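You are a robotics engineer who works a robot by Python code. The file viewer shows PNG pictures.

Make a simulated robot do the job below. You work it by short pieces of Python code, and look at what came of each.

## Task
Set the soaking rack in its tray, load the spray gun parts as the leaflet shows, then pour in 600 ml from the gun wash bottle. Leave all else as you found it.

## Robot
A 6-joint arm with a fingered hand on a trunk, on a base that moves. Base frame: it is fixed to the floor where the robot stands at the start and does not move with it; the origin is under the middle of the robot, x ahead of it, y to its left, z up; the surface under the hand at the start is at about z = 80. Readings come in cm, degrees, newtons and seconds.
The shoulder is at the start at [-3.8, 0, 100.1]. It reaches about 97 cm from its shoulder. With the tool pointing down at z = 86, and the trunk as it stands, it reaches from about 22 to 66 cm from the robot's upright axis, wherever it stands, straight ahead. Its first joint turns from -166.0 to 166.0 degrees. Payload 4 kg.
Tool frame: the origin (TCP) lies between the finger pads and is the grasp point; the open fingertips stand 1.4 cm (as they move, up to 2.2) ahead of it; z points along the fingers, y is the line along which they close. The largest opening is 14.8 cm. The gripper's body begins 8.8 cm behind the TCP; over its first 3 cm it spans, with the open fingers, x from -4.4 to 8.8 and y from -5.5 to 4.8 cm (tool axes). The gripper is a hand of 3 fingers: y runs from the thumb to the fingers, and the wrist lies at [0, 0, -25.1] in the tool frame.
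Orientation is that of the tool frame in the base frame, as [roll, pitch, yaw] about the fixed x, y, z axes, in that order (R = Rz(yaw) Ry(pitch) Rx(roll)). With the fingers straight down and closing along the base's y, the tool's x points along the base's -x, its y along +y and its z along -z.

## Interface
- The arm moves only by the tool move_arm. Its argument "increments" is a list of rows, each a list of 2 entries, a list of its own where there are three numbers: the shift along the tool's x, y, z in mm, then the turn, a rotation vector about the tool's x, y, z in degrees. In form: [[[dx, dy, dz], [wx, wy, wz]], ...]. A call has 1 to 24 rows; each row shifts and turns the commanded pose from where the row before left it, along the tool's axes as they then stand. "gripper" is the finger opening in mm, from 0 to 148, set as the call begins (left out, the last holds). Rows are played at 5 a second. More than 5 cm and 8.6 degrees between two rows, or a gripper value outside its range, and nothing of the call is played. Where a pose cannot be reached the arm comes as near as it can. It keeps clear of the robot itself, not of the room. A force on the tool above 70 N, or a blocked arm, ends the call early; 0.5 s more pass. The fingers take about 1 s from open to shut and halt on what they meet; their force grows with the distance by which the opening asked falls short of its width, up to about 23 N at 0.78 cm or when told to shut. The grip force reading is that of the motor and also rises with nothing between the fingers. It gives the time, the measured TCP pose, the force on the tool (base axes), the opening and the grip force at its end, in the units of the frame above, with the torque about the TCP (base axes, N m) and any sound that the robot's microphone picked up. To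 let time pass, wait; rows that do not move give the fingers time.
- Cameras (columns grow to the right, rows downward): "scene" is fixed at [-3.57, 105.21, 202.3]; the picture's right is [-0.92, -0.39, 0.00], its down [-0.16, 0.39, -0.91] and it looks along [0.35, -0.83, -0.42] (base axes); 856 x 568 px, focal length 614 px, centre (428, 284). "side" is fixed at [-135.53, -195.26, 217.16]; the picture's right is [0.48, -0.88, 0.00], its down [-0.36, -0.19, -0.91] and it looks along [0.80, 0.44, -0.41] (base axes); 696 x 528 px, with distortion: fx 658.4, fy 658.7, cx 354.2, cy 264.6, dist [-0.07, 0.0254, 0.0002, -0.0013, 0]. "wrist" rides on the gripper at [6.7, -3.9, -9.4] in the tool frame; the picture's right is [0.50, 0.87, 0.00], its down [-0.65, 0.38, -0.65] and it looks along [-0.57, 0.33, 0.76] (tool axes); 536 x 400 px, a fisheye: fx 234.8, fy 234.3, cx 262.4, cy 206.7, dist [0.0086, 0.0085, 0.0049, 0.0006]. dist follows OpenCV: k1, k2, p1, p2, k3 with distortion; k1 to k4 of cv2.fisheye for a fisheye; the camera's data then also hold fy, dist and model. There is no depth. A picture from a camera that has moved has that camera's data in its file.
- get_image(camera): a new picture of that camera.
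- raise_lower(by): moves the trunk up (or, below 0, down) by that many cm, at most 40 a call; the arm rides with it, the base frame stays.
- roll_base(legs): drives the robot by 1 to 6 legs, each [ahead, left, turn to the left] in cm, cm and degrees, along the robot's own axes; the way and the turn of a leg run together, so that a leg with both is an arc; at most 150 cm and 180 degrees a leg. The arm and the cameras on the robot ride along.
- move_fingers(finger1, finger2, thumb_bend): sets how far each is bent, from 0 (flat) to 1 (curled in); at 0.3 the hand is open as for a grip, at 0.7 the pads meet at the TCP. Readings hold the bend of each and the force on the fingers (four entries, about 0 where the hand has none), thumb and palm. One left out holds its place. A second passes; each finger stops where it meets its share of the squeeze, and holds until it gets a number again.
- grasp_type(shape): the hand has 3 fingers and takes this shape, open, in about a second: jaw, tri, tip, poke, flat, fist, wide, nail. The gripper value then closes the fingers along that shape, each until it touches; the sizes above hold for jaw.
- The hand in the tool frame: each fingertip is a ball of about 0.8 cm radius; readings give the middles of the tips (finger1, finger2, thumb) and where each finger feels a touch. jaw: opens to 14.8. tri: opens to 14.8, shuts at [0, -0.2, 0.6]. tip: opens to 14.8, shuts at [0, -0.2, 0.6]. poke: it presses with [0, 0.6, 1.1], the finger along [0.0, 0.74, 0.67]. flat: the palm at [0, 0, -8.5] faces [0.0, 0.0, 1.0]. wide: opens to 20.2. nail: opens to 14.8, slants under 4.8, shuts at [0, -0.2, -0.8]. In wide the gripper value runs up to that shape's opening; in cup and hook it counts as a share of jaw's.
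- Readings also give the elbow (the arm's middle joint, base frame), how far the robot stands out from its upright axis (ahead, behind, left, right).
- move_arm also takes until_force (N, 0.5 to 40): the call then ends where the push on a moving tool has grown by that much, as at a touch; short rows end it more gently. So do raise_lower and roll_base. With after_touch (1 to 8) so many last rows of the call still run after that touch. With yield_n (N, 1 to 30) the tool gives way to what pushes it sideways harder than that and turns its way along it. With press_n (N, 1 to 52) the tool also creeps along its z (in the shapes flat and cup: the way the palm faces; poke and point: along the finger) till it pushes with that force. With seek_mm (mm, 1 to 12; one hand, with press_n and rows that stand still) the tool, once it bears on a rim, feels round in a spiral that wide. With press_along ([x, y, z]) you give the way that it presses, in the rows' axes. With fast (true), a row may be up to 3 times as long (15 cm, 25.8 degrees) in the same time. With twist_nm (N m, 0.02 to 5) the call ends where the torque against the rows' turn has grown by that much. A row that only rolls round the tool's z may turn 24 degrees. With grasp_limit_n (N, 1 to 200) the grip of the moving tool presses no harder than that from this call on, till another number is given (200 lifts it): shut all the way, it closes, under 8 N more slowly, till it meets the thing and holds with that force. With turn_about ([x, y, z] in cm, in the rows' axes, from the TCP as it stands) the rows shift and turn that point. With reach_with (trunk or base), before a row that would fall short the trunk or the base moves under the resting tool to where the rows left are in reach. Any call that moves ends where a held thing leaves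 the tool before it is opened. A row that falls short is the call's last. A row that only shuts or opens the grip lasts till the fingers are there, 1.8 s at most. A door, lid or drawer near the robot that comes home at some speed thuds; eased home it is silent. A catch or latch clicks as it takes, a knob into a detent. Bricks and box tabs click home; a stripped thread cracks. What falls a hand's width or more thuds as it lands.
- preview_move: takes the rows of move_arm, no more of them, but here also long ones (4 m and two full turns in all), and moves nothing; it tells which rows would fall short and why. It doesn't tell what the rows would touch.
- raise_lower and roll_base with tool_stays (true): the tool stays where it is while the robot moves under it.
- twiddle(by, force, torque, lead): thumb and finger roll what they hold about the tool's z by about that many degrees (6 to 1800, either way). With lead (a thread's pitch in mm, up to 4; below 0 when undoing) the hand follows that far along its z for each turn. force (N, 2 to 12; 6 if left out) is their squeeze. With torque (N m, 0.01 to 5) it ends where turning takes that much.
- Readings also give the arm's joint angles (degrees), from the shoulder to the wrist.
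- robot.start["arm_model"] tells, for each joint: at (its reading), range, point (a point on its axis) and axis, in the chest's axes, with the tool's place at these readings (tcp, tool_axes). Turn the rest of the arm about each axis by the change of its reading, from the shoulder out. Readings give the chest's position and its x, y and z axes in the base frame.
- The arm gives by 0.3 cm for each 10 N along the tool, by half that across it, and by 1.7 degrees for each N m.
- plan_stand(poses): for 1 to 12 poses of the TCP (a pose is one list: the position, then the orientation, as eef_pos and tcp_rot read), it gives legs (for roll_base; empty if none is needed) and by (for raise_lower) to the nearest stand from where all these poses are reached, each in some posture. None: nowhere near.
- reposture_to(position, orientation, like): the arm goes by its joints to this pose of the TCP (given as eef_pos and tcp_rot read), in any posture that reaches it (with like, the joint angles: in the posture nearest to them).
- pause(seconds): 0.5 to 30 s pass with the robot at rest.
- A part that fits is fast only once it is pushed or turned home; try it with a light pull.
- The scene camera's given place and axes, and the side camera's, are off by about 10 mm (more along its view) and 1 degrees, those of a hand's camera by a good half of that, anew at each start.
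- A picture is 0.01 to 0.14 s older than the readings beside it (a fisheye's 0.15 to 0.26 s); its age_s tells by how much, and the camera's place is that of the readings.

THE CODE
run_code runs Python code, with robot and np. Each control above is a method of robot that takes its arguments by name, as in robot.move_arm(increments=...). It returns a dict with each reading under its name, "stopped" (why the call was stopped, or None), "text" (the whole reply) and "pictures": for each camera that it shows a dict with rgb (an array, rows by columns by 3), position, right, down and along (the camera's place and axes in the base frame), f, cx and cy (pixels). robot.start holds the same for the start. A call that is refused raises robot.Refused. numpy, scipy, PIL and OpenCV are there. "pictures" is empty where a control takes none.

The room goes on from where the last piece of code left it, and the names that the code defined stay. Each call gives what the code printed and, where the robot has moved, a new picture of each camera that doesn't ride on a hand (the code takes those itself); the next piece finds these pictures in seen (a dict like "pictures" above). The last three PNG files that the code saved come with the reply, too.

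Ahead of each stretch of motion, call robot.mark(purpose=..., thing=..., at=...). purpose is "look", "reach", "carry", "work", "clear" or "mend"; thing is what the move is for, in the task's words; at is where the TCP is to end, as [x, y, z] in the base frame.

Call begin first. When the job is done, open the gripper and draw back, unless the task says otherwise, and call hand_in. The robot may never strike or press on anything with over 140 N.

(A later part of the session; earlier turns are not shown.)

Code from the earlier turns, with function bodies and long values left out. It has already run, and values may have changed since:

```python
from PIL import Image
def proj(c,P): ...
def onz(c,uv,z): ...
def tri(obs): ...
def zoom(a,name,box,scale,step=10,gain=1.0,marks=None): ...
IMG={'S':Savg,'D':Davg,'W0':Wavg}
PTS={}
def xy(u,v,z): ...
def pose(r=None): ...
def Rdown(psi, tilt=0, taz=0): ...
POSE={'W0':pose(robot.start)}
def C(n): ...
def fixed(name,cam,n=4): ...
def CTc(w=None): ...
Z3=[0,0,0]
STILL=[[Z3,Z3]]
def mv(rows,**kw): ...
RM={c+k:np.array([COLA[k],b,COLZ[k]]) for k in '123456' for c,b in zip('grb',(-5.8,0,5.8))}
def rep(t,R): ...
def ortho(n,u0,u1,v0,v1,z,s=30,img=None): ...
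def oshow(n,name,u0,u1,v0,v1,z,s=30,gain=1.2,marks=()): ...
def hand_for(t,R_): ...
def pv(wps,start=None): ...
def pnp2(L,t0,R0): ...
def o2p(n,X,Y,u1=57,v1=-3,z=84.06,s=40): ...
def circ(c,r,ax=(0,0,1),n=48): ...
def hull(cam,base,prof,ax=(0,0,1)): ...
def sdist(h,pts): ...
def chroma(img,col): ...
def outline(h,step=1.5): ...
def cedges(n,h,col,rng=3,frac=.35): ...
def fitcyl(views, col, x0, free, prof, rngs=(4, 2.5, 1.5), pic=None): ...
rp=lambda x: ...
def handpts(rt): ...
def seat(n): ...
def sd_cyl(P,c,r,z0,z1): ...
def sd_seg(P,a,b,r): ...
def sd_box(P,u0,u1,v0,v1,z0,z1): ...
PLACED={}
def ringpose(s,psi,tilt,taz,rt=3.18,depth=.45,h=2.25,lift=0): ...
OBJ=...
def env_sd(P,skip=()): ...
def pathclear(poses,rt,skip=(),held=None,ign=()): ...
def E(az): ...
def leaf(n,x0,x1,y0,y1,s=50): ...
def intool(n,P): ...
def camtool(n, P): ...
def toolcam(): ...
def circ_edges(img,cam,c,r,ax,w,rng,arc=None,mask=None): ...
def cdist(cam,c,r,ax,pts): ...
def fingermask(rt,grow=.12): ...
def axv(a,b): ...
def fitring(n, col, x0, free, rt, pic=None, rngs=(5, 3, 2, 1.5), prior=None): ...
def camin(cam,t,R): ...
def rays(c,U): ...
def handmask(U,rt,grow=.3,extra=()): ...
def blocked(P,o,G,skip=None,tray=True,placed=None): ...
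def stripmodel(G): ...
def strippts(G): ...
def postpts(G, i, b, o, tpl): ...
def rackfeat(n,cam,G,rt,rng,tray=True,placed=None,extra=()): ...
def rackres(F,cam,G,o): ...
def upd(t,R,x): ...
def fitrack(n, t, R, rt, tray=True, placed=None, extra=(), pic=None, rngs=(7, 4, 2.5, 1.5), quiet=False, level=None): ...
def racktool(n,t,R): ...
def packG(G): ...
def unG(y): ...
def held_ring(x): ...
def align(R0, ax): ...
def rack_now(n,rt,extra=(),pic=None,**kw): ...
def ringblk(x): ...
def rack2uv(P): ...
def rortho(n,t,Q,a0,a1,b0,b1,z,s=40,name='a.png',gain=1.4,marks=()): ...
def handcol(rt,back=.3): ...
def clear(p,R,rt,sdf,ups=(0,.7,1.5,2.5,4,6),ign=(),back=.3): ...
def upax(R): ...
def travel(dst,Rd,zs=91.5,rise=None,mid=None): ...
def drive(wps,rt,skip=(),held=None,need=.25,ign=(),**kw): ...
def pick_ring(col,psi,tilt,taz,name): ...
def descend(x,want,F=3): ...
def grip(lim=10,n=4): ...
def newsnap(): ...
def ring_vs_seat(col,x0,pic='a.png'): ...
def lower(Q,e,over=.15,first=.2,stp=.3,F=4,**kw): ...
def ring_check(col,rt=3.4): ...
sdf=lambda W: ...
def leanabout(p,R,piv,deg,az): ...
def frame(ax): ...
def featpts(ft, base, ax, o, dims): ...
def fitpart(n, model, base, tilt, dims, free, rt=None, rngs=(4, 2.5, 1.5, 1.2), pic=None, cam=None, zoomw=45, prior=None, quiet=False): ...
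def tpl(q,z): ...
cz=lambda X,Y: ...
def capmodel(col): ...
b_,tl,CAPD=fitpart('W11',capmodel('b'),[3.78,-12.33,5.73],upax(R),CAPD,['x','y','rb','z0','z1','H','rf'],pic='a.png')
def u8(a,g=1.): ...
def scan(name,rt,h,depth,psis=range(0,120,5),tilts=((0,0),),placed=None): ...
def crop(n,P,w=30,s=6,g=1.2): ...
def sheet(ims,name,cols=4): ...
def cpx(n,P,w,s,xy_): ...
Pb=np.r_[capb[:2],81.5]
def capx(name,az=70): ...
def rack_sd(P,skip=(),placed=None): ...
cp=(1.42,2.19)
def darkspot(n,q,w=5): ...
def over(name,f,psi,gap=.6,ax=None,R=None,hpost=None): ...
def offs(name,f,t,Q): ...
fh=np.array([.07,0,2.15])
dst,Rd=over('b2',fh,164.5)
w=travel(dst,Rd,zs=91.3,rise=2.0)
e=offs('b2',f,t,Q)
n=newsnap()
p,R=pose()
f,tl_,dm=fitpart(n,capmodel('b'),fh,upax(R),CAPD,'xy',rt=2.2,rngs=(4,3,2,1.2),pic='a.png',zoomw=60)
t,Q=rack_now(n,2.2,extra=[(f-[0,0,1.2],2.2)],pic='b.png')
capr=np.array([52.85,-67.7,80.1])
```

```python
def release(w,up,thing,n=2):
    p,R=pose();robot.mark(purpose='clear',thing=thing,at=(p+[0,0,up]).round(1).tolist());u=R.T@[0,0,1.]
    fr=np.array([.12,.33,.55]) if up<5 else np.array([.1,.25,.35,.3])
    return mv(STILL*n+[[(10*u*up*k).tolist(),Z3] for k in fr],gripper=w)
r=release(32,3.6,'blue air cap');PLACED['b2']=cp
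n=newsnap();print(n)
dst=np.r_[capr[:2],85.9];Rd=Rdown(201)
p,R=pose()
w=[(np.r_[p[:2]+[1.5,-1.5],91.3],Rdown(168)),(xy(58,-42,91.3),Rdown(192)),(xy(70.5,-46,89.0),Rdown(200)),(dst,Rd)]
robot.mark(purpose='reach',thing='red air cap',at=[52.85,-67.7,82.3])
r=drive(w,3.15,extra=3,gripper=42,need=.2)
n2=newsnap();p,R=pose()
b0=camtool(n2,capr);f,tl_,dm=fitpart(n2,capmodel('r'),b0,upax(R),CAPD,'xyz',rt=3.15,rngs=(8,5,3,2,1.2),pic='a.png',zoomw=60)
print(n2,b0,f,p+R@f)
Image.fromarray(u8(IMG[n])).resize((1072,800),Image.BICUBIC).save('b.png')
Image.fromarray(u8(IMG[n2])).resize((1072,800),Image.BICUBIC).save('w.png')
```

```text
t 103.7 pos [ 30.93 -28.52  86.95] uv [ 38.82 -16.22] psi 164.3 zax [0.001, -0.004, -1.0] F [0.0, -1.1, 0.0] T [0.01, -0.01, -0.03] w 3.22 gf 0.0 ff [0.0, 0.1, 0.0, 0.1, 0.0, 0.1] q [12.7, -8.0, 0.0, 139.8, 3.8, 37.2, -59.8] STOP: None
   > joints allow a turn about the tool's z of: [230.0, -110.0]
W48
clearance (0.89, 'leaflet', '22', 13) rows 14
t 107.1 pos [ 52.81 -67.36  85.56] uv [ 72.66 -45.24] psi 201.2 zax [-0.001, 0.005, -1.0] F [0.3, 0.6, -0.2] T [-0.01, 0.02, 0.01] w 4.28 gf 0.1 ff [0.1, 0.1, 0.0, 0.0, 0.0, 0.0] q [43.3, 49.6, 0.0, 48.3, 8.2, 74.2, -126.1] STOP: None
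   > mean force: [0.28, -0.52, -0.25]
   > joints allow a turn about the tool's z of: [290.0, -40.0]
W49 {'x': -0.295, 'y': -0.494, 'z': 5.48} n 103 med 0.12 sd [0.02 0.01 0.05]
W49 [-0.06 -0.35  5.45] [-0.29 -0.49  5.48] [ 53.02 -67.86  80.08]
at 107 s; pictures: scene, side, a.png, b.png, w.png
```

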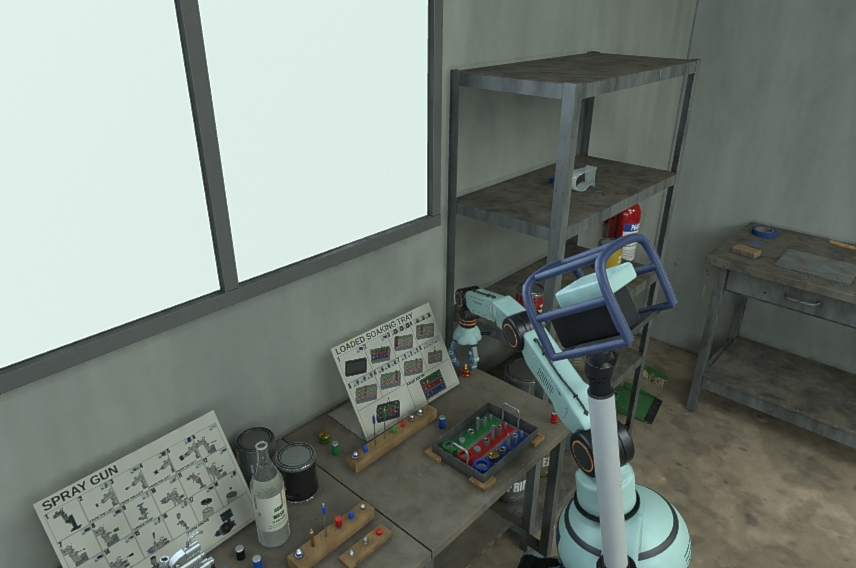

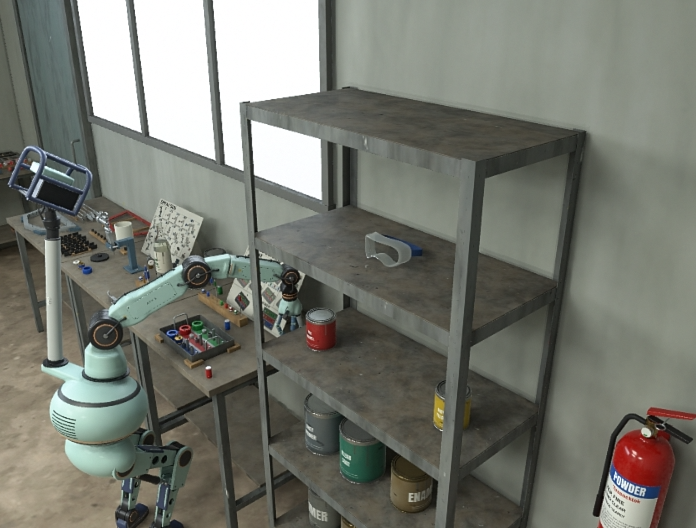

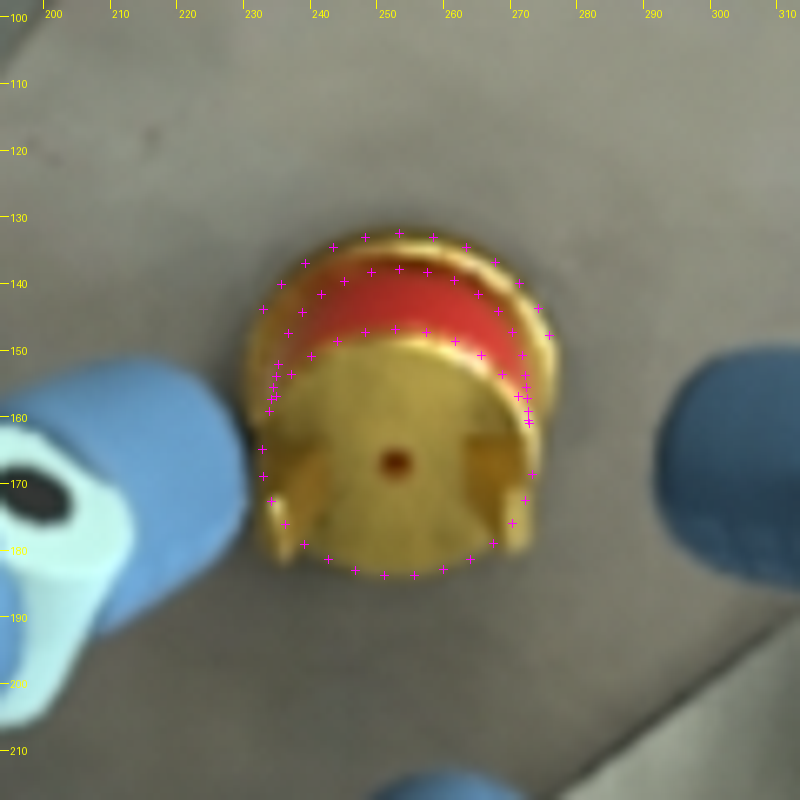

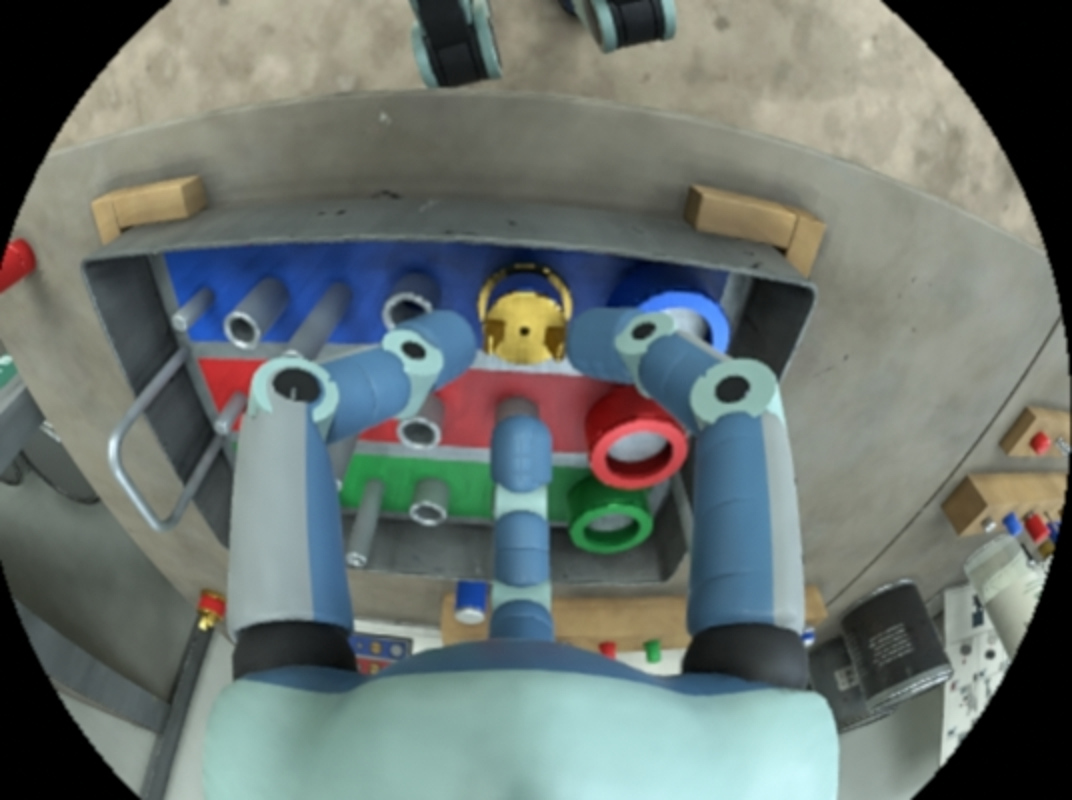

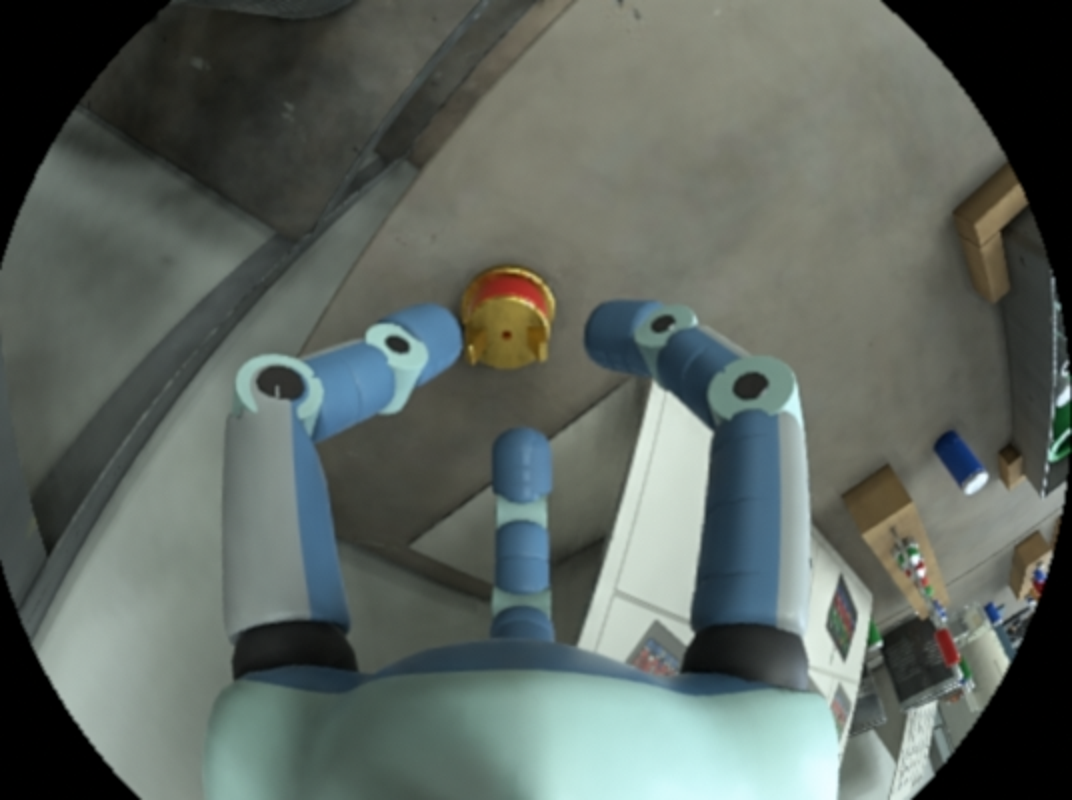

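```python
def check_seat(n,name,rt,model,dims,rngs=(5,3,2,1.2),pic=None):
    p,R=POSE[n];t,Q=rack_now(n,rt,extra=[]);s=t+Q@(RM[name]*[1,1,0]);u=Q[:,2];tl0=np.degrees(np.arctan(u[:2]/-u[2]))
    f,tl_,dm=fitpart(n,model,s,tl0,dims,'xyz',rt=rt,rngs=rngs,pic=pic);print(name,'off seat',offs(name,f,t,Q));return f
check_seat('W48','b2',2.65,capmodel('b'),CAPD)
f=np.array([-.295,-.494,5.48])
r=descend(f,np.array([0,0,2.13]))
r=grip(10)
n=newsnap();p,R=pose()
f,tl_,dm=fitpart(n,capmodel('r'),np.array([0,0,2.15]),upax(R),CAPD,'xy',rt=2.2,rngs=(5,3,2,1.2),pic='a.png',zoomw=60)
print(upax(R),p+R@f,onz(CTc(),darkspot(n,[261,195]),-.04))
```

```text
W48 rack fit: n 139 posts 53 med 0.09 sd [0.03 0.01 0.03 0.16 0.24 0.16]
rack at [ 34.94 -34.21  81.22] [ 44.54 -20.19] yaw 70.09 slope a -0.09 b 0.11
W48 {'x': 0.165, 'y': -0.041, 'z': 5.458} n 115 med 0.21 sd [0.03 0.02 0.07]
b2 off seat [-0.1   0.06  0.27]
t 108.9 pos [ 53.25 -68.05  82.21] uv [ 73.31 -45.73] psi 201.2 zax [-0.001, 0.004, -1.0] F [-0.2, -0.5, -0.7] T [0.02, 0.01, -0.03] w 4.28 gf 0.1 ff [0.1, 0.1, 0.1, 0.0, 0.0, 0.0] q [43.0, 53.1, 0.0, 46.9, 8.2, 72.1, -126.2] STOP: None
   > joints allow a turn about the tool's z of: [290.0, -40.0]
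t 110.7 pos [ 53.24 -68.04  82.19] uv [ 73.3  -45.73] psi 201.1 zax [-0.001, 0.004, -1.0] F [0.2, -0.2, -0.3] T [-0.05, -0.05, -0.02] w 2.44 gf 6.9 ff [6.8, 6.2, 0.1, 0.1, 6.5, 0.0] q [43.0, 53.1, 0.0, 46.9, 8.2, 72.1, -126.2] STOP: None
   > mean force: [0.01, -0.08, 0.04]
   > touch: [[1.27, 0.58, 0.64], [-1.29, 0.86, 0.62], [-0.21, -1.5, 0.65]]
   > joints allow a turn about the tool's z of: [290.0, -40.0]
[[1.75, 1.02, 0.65], [-1.87, 1.06, 0.66], [-0.01, -2.05, 0.61]]
W50 {'x': -0.084, 'y': -0.038} n 47 med 0.2 sd [0.01 0.02]
[0.1 0.2] [ 53.31 -68.08  80.04] [-0.05 -0.08 -0.04]
at 111 s; pictures: scene, side, a.png
```

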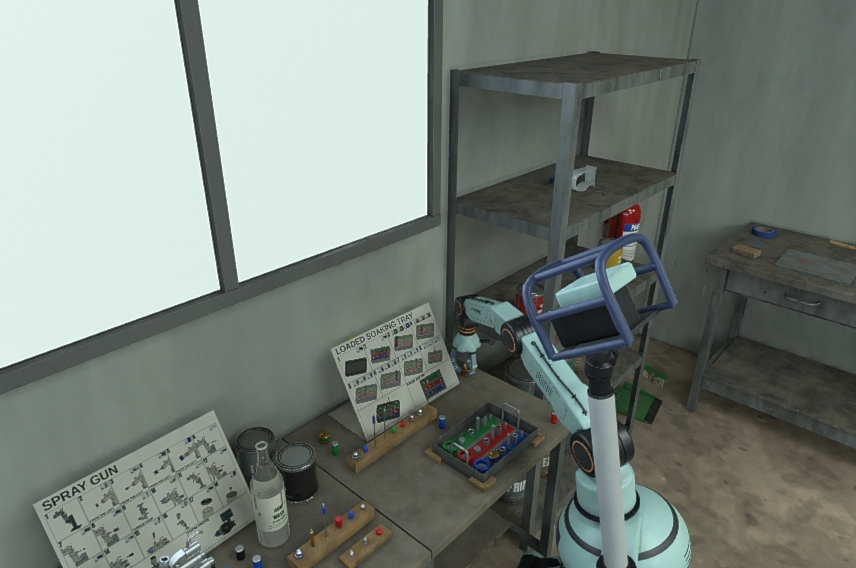

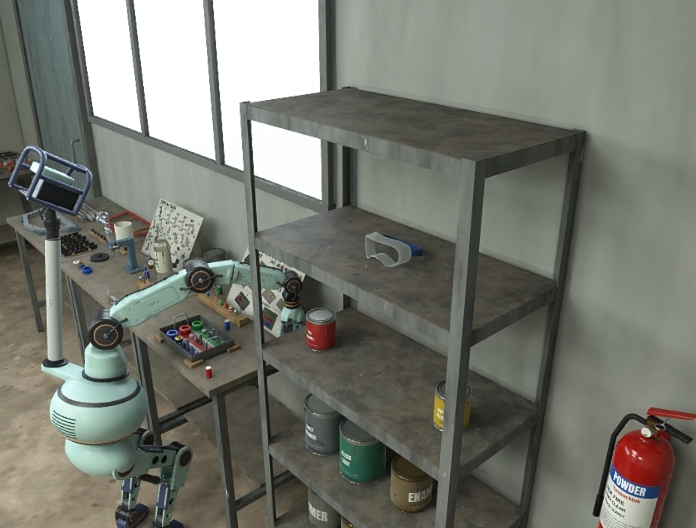

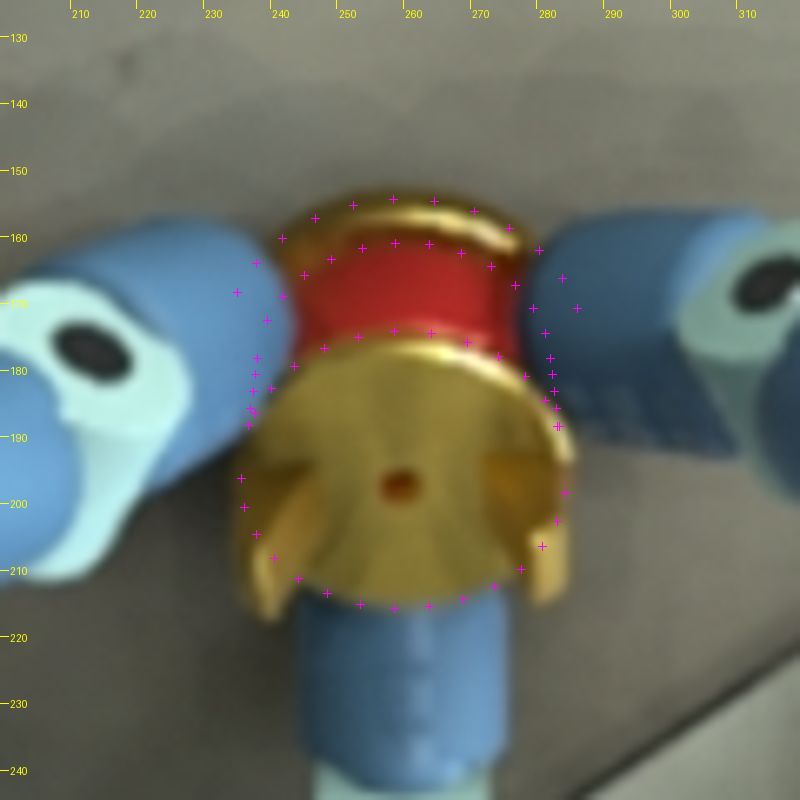

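```python
fh=np.array([-.07,-.05,2.15]);del OBJ['cap_r']
dst,Rd=over('r2',fh,164.5);p,R=pose()
HC=[([0,0,1.9],.3),([1.5,0,1.9],.3),([-1.5,0,1.9],.3),([0,1.5,1.9],.3),([0,-1.5,1.9],.3)]
w=[(p+[0,0,2],R),(xy(69,-46,88.0),Rdown(199)),(xy(56,-37,91.2),Rdown(188)),(dst*[1,1,0]+[1,-1,91.0],Rdown(166)),(dst,Rd)]
robot.mark(purpose='carry',thing='red air cap',at=(dst-[0,0,1.8]).round(1).tolist())
r=drive(w,2.2,skip=('r2',),held=HC,extra=3,blend=2.5,ign=('table',))
n=newsnap();p,R=pose()
f,tl_,dm=fitpart(n,capmodel('r'),fh,upax(R),CAPD,'xy',rt=2.2,rngs=(4,3,2,1.2),pic='a.png',zoomw=60)
t,Q=rack_now(n,2.2,extra=[(f-[0,0,1.2],2.2)],pic='b.png')
print(offs('r2',f,t,Q),onz(CTc(),darkspot(n,[260,197]),-.04))
_=check_seat(n,'b2',2.2,capmodel('b'),CAPD,pic='c.png')
```

```text
clearance (0.79, 'r1', '1back', 13) rows 14
t 114.2 pos [ 36.26 -30.4   85.01] uv [ 44.47 -16.17] psi 164.6 zax [0.001, 0.001, -1.0] F [0.2, 0.4, 0.0] T [0.02, -0.02, 0.02] w 2.47 gf 6.8 ff [6.5, 6.0, 0.0, 0.0, 6.7, 0.1] q [14.0, 1.5, 0.0, 131.5, 4.8, 36.1, -62.4] STOP: None
   > mean force: [0.04, 0.05, -0.86]
   > touch: [[1.21, 0.66, 0.58], [-1.35, 0.82, 0.53], [-0.1, -1.36, 0.66]]
   > joints allow a turn about the tool's z of: [230.0, -110.0]
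W51 {'x': -0.121, 'y': -0.011} n 40 med 0.21 sd [0.01 0.01]
W51 rack fit: n 310 posts 98 med 0.1 sd [0.01 0.01 0.02 0.12 0.14 0.06]
rack at [ 35.   -34.2   80.81] [ 44.59 -20.16] yaw 70.11 slope a -0.15 b 0.03
[-0.16  0.    2.06] [-0.11 -0.04 -0.04]
W51 rack fit: n 312 posts 98 med 0.1 sd [0.01 0.01 0.02 0.12 0.14 0.06]
rack at [ 35.   -34.2   80.81] [ 44.59 -20.16] yaw 70.11 slope a -0.14 b 0.03
W51 {'x': 5.197, 'y': -2.466, 'z': 3.683} n 107 med 0.44 sd [0.01 0.01 0.06]
b2 off seat [-0.08  0.06  0.52]
at 114 s; pictures: scene, side, a.png, b.png, c.png
```

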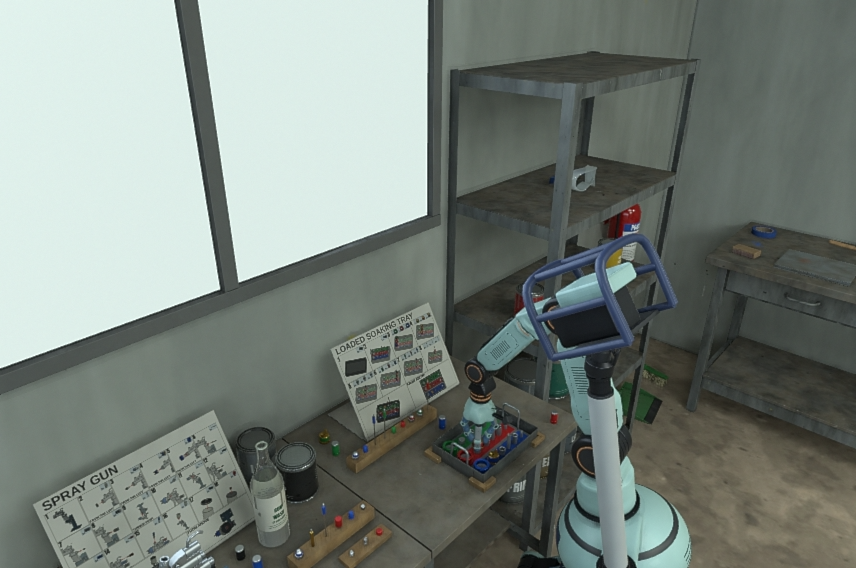

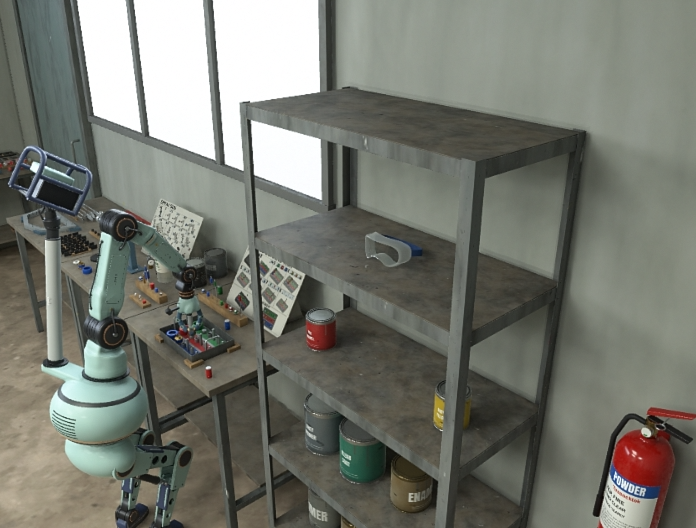

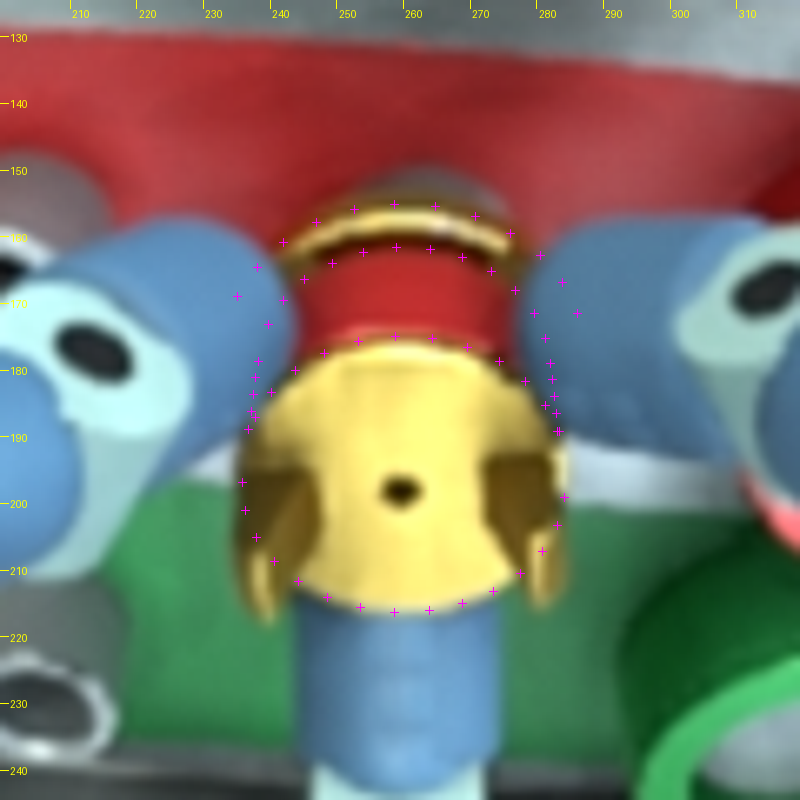

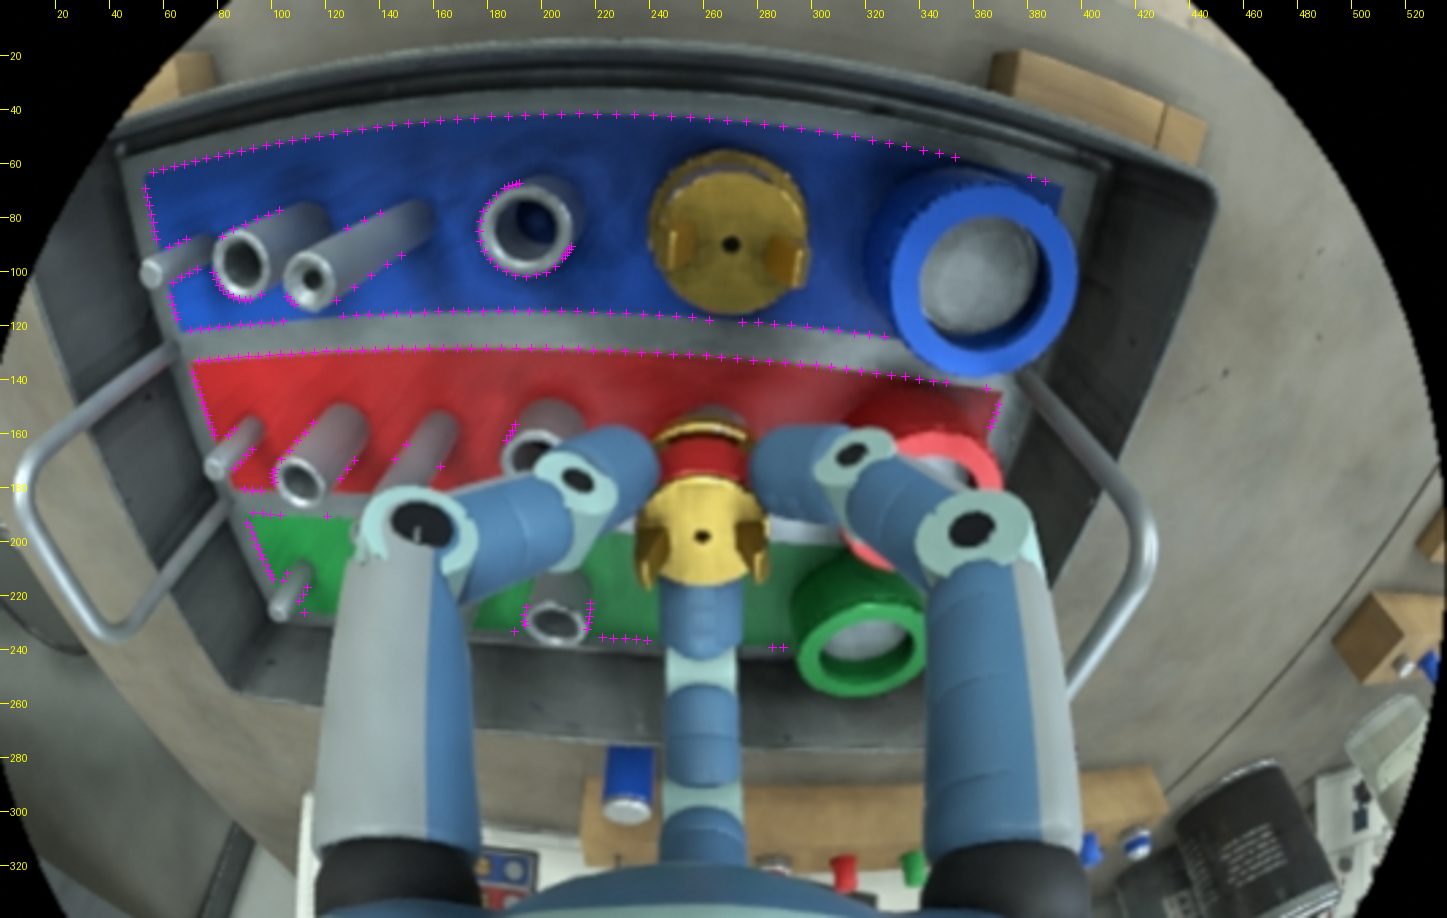

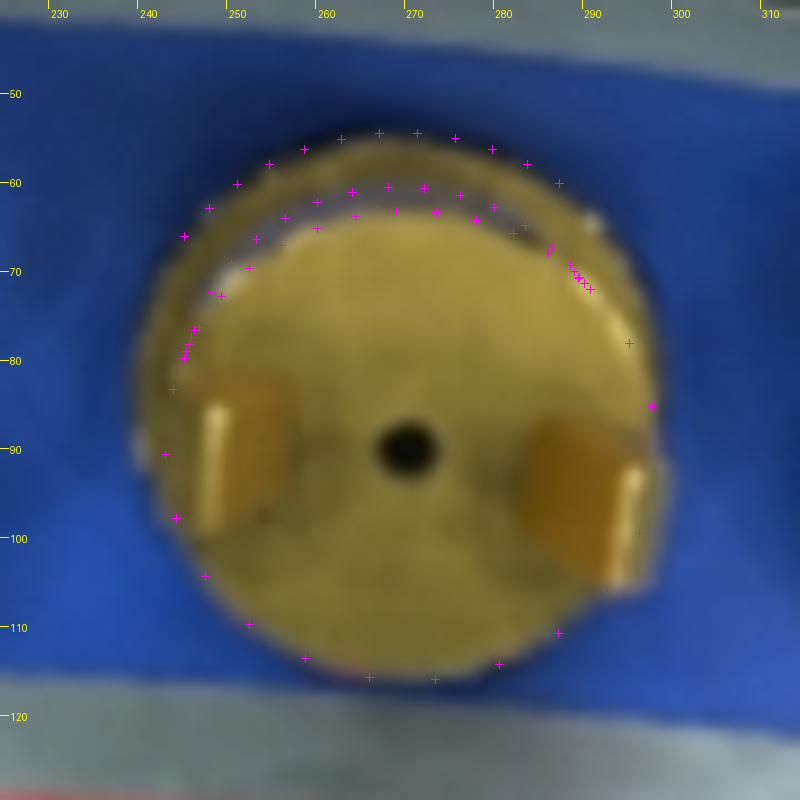

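```python
RT={}
def rackcam(n,rt):
    if n not in RT: RT[n]=rack_now(n,rt,extra=[(np.array([0,0,1.]),2.2)])
    t,Q=RT[n];k=dict(CTc());k['position']=Q.T@(k['position']-t)
    for a in('right','down','along'):k[a]=Q.T@np.array(k[a])
    return k
obs=[(rackcam('W48',2.65),darkspot('W48',[262,165])),(rackcam('W51',2.2),darkspot('W51',[270,90]))]
print(obs[0][1],obs[1][1],tri(obs),RM['b2'])
# on the bench: height of the top from the views of the blue cap
ob=[(C('W15'),darkspot('W15',cpx('W15',Pb,50,3.6,(170,180)))),(C('W12'),darkspot('W12',cpx('W12',Pb,50,3.6,(160,186)))),(C('W11'),darkspot('W11',cpx('W11',Pb,50,3.6,(170,183)))),(C('W44'),darkspot('W44',[261,161])),(C('W45'),darkspot('W45',[261,195]))]
print(tri(ob))
print(onz(rackcam('W47',2.2),darkspot('W47',[261,196]),2.19),onz(rackcam('W47',2.2),darkspot('W47',[261,196]),2.45))
```

```text
W48 rack fit: n 129 posts 52 med 0.09 sd [0.04 0.01 0.03 0.16 0.26 0.17]
rack at [ 34.94 -34.21  81.21] [ 44.54 -20.19] yaw 70.10 slope a -0.10 b 0.09
W51 rack fit: n 310 posts 98 med 0.1 sd [0.01 0.01 0.02 0.12 0.14 0.06]
rack at [ 35.   -34.2   80.81] [ 44.59 -20.16] yaw 70.11 slope a -0.15 b 0.03
[261.69 165.45] [270.38  90.23] (array([4.  , 5.81, 2.37]), [array([0.2, 0. ]), array([-0.2, -0. ])]) [4.09 5.8  1.33]
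(array([ 23.99, -57.41,  81.92]), [array([-0.9,  0.7]), array([ 1.5, -0.4]), array([-0.4, -0.7]), array([1.5, 0.1]), array([-2. ,  0.5])])
W47 rack fit: n 114 posts 44 med 0.1 sd [0.04 0.02 0.03 0.18 0.21 0.23]
rack at [ 35.04 -34.05  80.72] [ 44.57 -20.01] yaw 70.03 slope a -0.18 b 0.01
[3.98 5.66 2.19] [3.97 5.86 2.45]
at 114 s; pictures: none, as the robot has not moved
```

```python
e=offs('r2',f,t,Q)
r=lower(Q,e,over=.55,first=.2,stp=.3,F=10)
r=mv(STILL*2)
n=newsnap();p,R=pose()
f,tl_,dm=fitpart(n,capmodel('r'),fh,upax(R),CAPD,'xy',rt=2.2,rngs=(4,3,2,1.2),pic='a.png',zoomw=60)
t,Q=rack_now(n,2.2,extra=[(f-[0,0,1.2],2.2)],pic='b.png')
print(offs('r2',f,t,Q),onz(CTc(),darkspot(n,[260,197]),-.04))
```

```text
t 117.0 pos [ 36.28 -30.08  82.87] uv [ 44.38 -15.86] psi 164.6 zax [0.001, 0.001, -1.0] F [-0.6, 0.2, 0.1] T [0.02, 0.02, 0.0] w 2.61 gf 9.5 ff [9.1, 8.9, 0.0, 0.0, 9.8, 0.0] q [13.5, 4.2, 0.0, 132.4, 5.1, 32.5, -62.3] STOP: stopped in row 11: the force on the tool changed by as much as was asked; the commanded pose now lies on the row's line, as far along as the tool got
   > touch: [[1.32, 0.55, 0.54], [-1.3, 0.81, 0.55], [-0.12, -1.37, 0.59]]
   > joints allow a turn about the tool's z of: [230.0, -110.0]
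   > stopped in row 11: the force on the tool changed by as much as was asked; the commanded pose now lies on the row's line, as far along as the tool got
went down 2.14 of 2.06
t 117.6 pos [ 36.28 -30.09  82.87] uv [ 44.38 -15.87] psi 164.7 zax [0.001, 0.001, -1.0] F [0.0, 0.0, -0.4] T [-0.01, 0.03, 0.01] w 2.61 gf 10.4 ff [9.1, 8.8, 0.1, 0.0, 9.8, 0.0] q [13.5, 4.2, 0.0, 132.4, 5.1, 32.4, -62.3] STOP: None
   > mean force: [0.28, -0.18, 0.07]
   > touch: [[1.27, 0.66, 0.61], [-1.35, 0.84, 0.52], [-0.12, -1.38, 0.62]]
   > joints allow a turn about the tool's z of: [230.0, -110.0]
W52 {'x': -0.221, 'y': 0.016} n 35 med 0.17 sd [0.01 0.02]
W52 rack fit: n 295 posts 86 med 0.1 sd [0.01 0.01 0.02 0.11 0.13 0.06]
rack at [ 34.97 -34.08  80.68] [ 44.51 -20.06] yaw 70.18 slope a -0.14 b -0.04
[ 0.03 -0.09  0.05] [-0.2   0.02 -0.04]
at 118 s; pictures: scene, side, a.png, b.png
```

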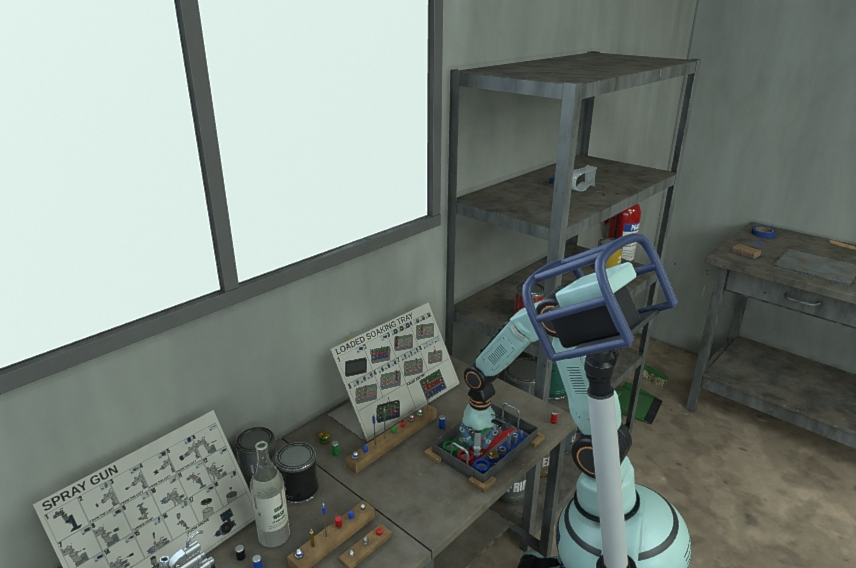

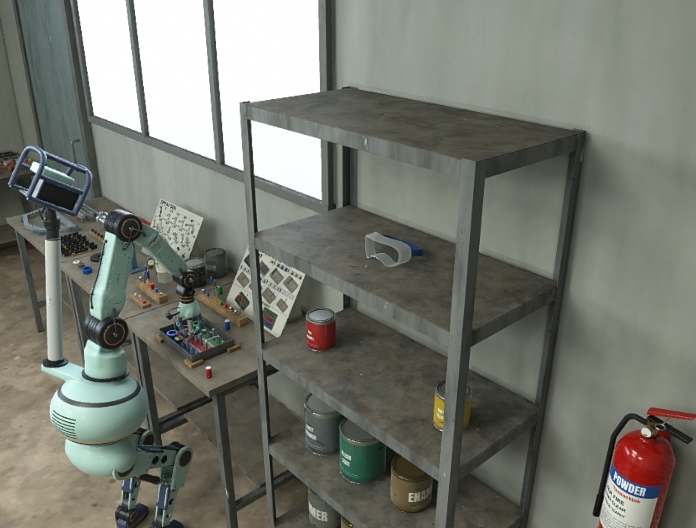

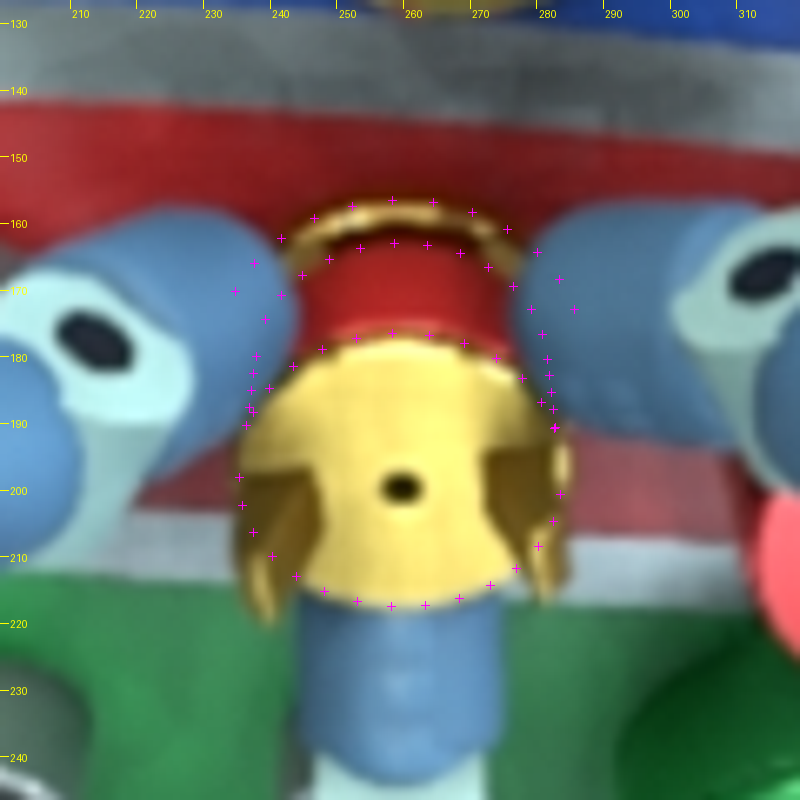

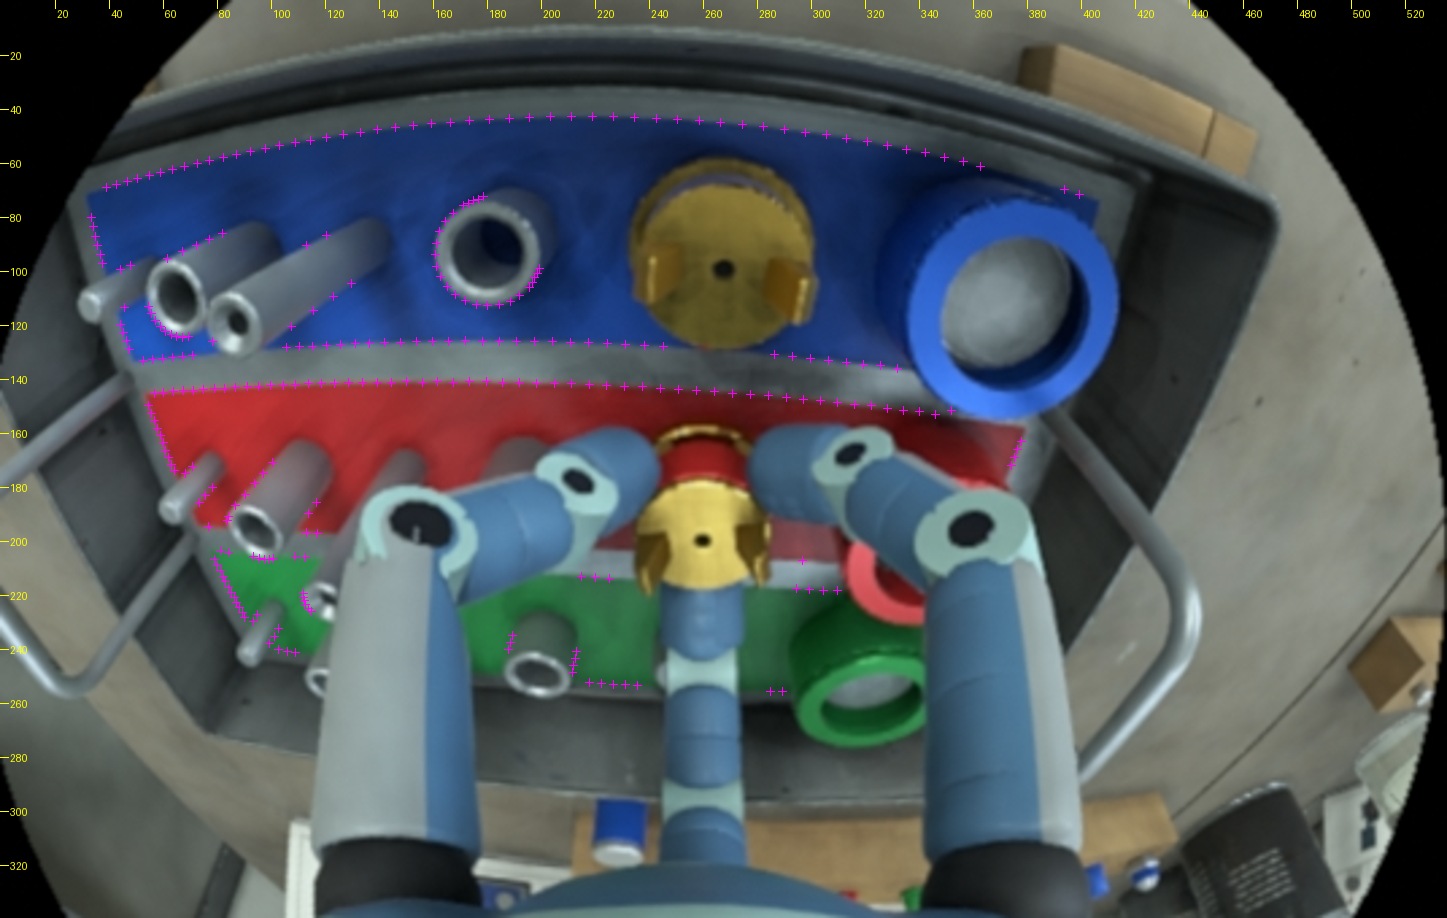

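```python
r=release(32,9.0,'red air cap');PLACED['r2']=cp
r_=robot.get_image(camera='wrist')
n=newsnap();print(n)
fixed('S6','scene',n=12)
Pg=PTS['cap_g']*[1,1,0]+[0,0,82]
q=proj(C('S6'),Pg)[0].round().astype(int)
zoom(IMG['S6'],'a.png',(q[0]-20,q[1]-20,q[0]+20,q[1]+20),20,step=5,gain=1.6)
Image.fromarray(u8(IMG[n])).resize((1072,800),Image.BICUBIC).save('w.png')
sheet([crop(n_,Pg,14,12,1.4) for n_ in ('W2','W4','W3','W31','W32','W1','W28','W39')],'b.png')
```

```text
t 119.7 pos [ 36.3  -30.26  91.93] uv [ 44.46 -16.02] psi 164.6 zax [0.002, 0.002, -1.0] F [0.0, 1.0, 0.0] T [-0.02, -0.01, -0.01] w 3.09 gf 0.1 ff [0.0, 0.0, 0.0, 0.0, 0.1, 0.0] q [14.3, -6.4, 0.0, 127.0, 3.9, 48.4, -61.4] STOP: None
   > joints allow a turn about the tool's z of: [230.0, -110.0]
W53
at 120 s; pictures: scene, side, a.png, w.png, b.png
```

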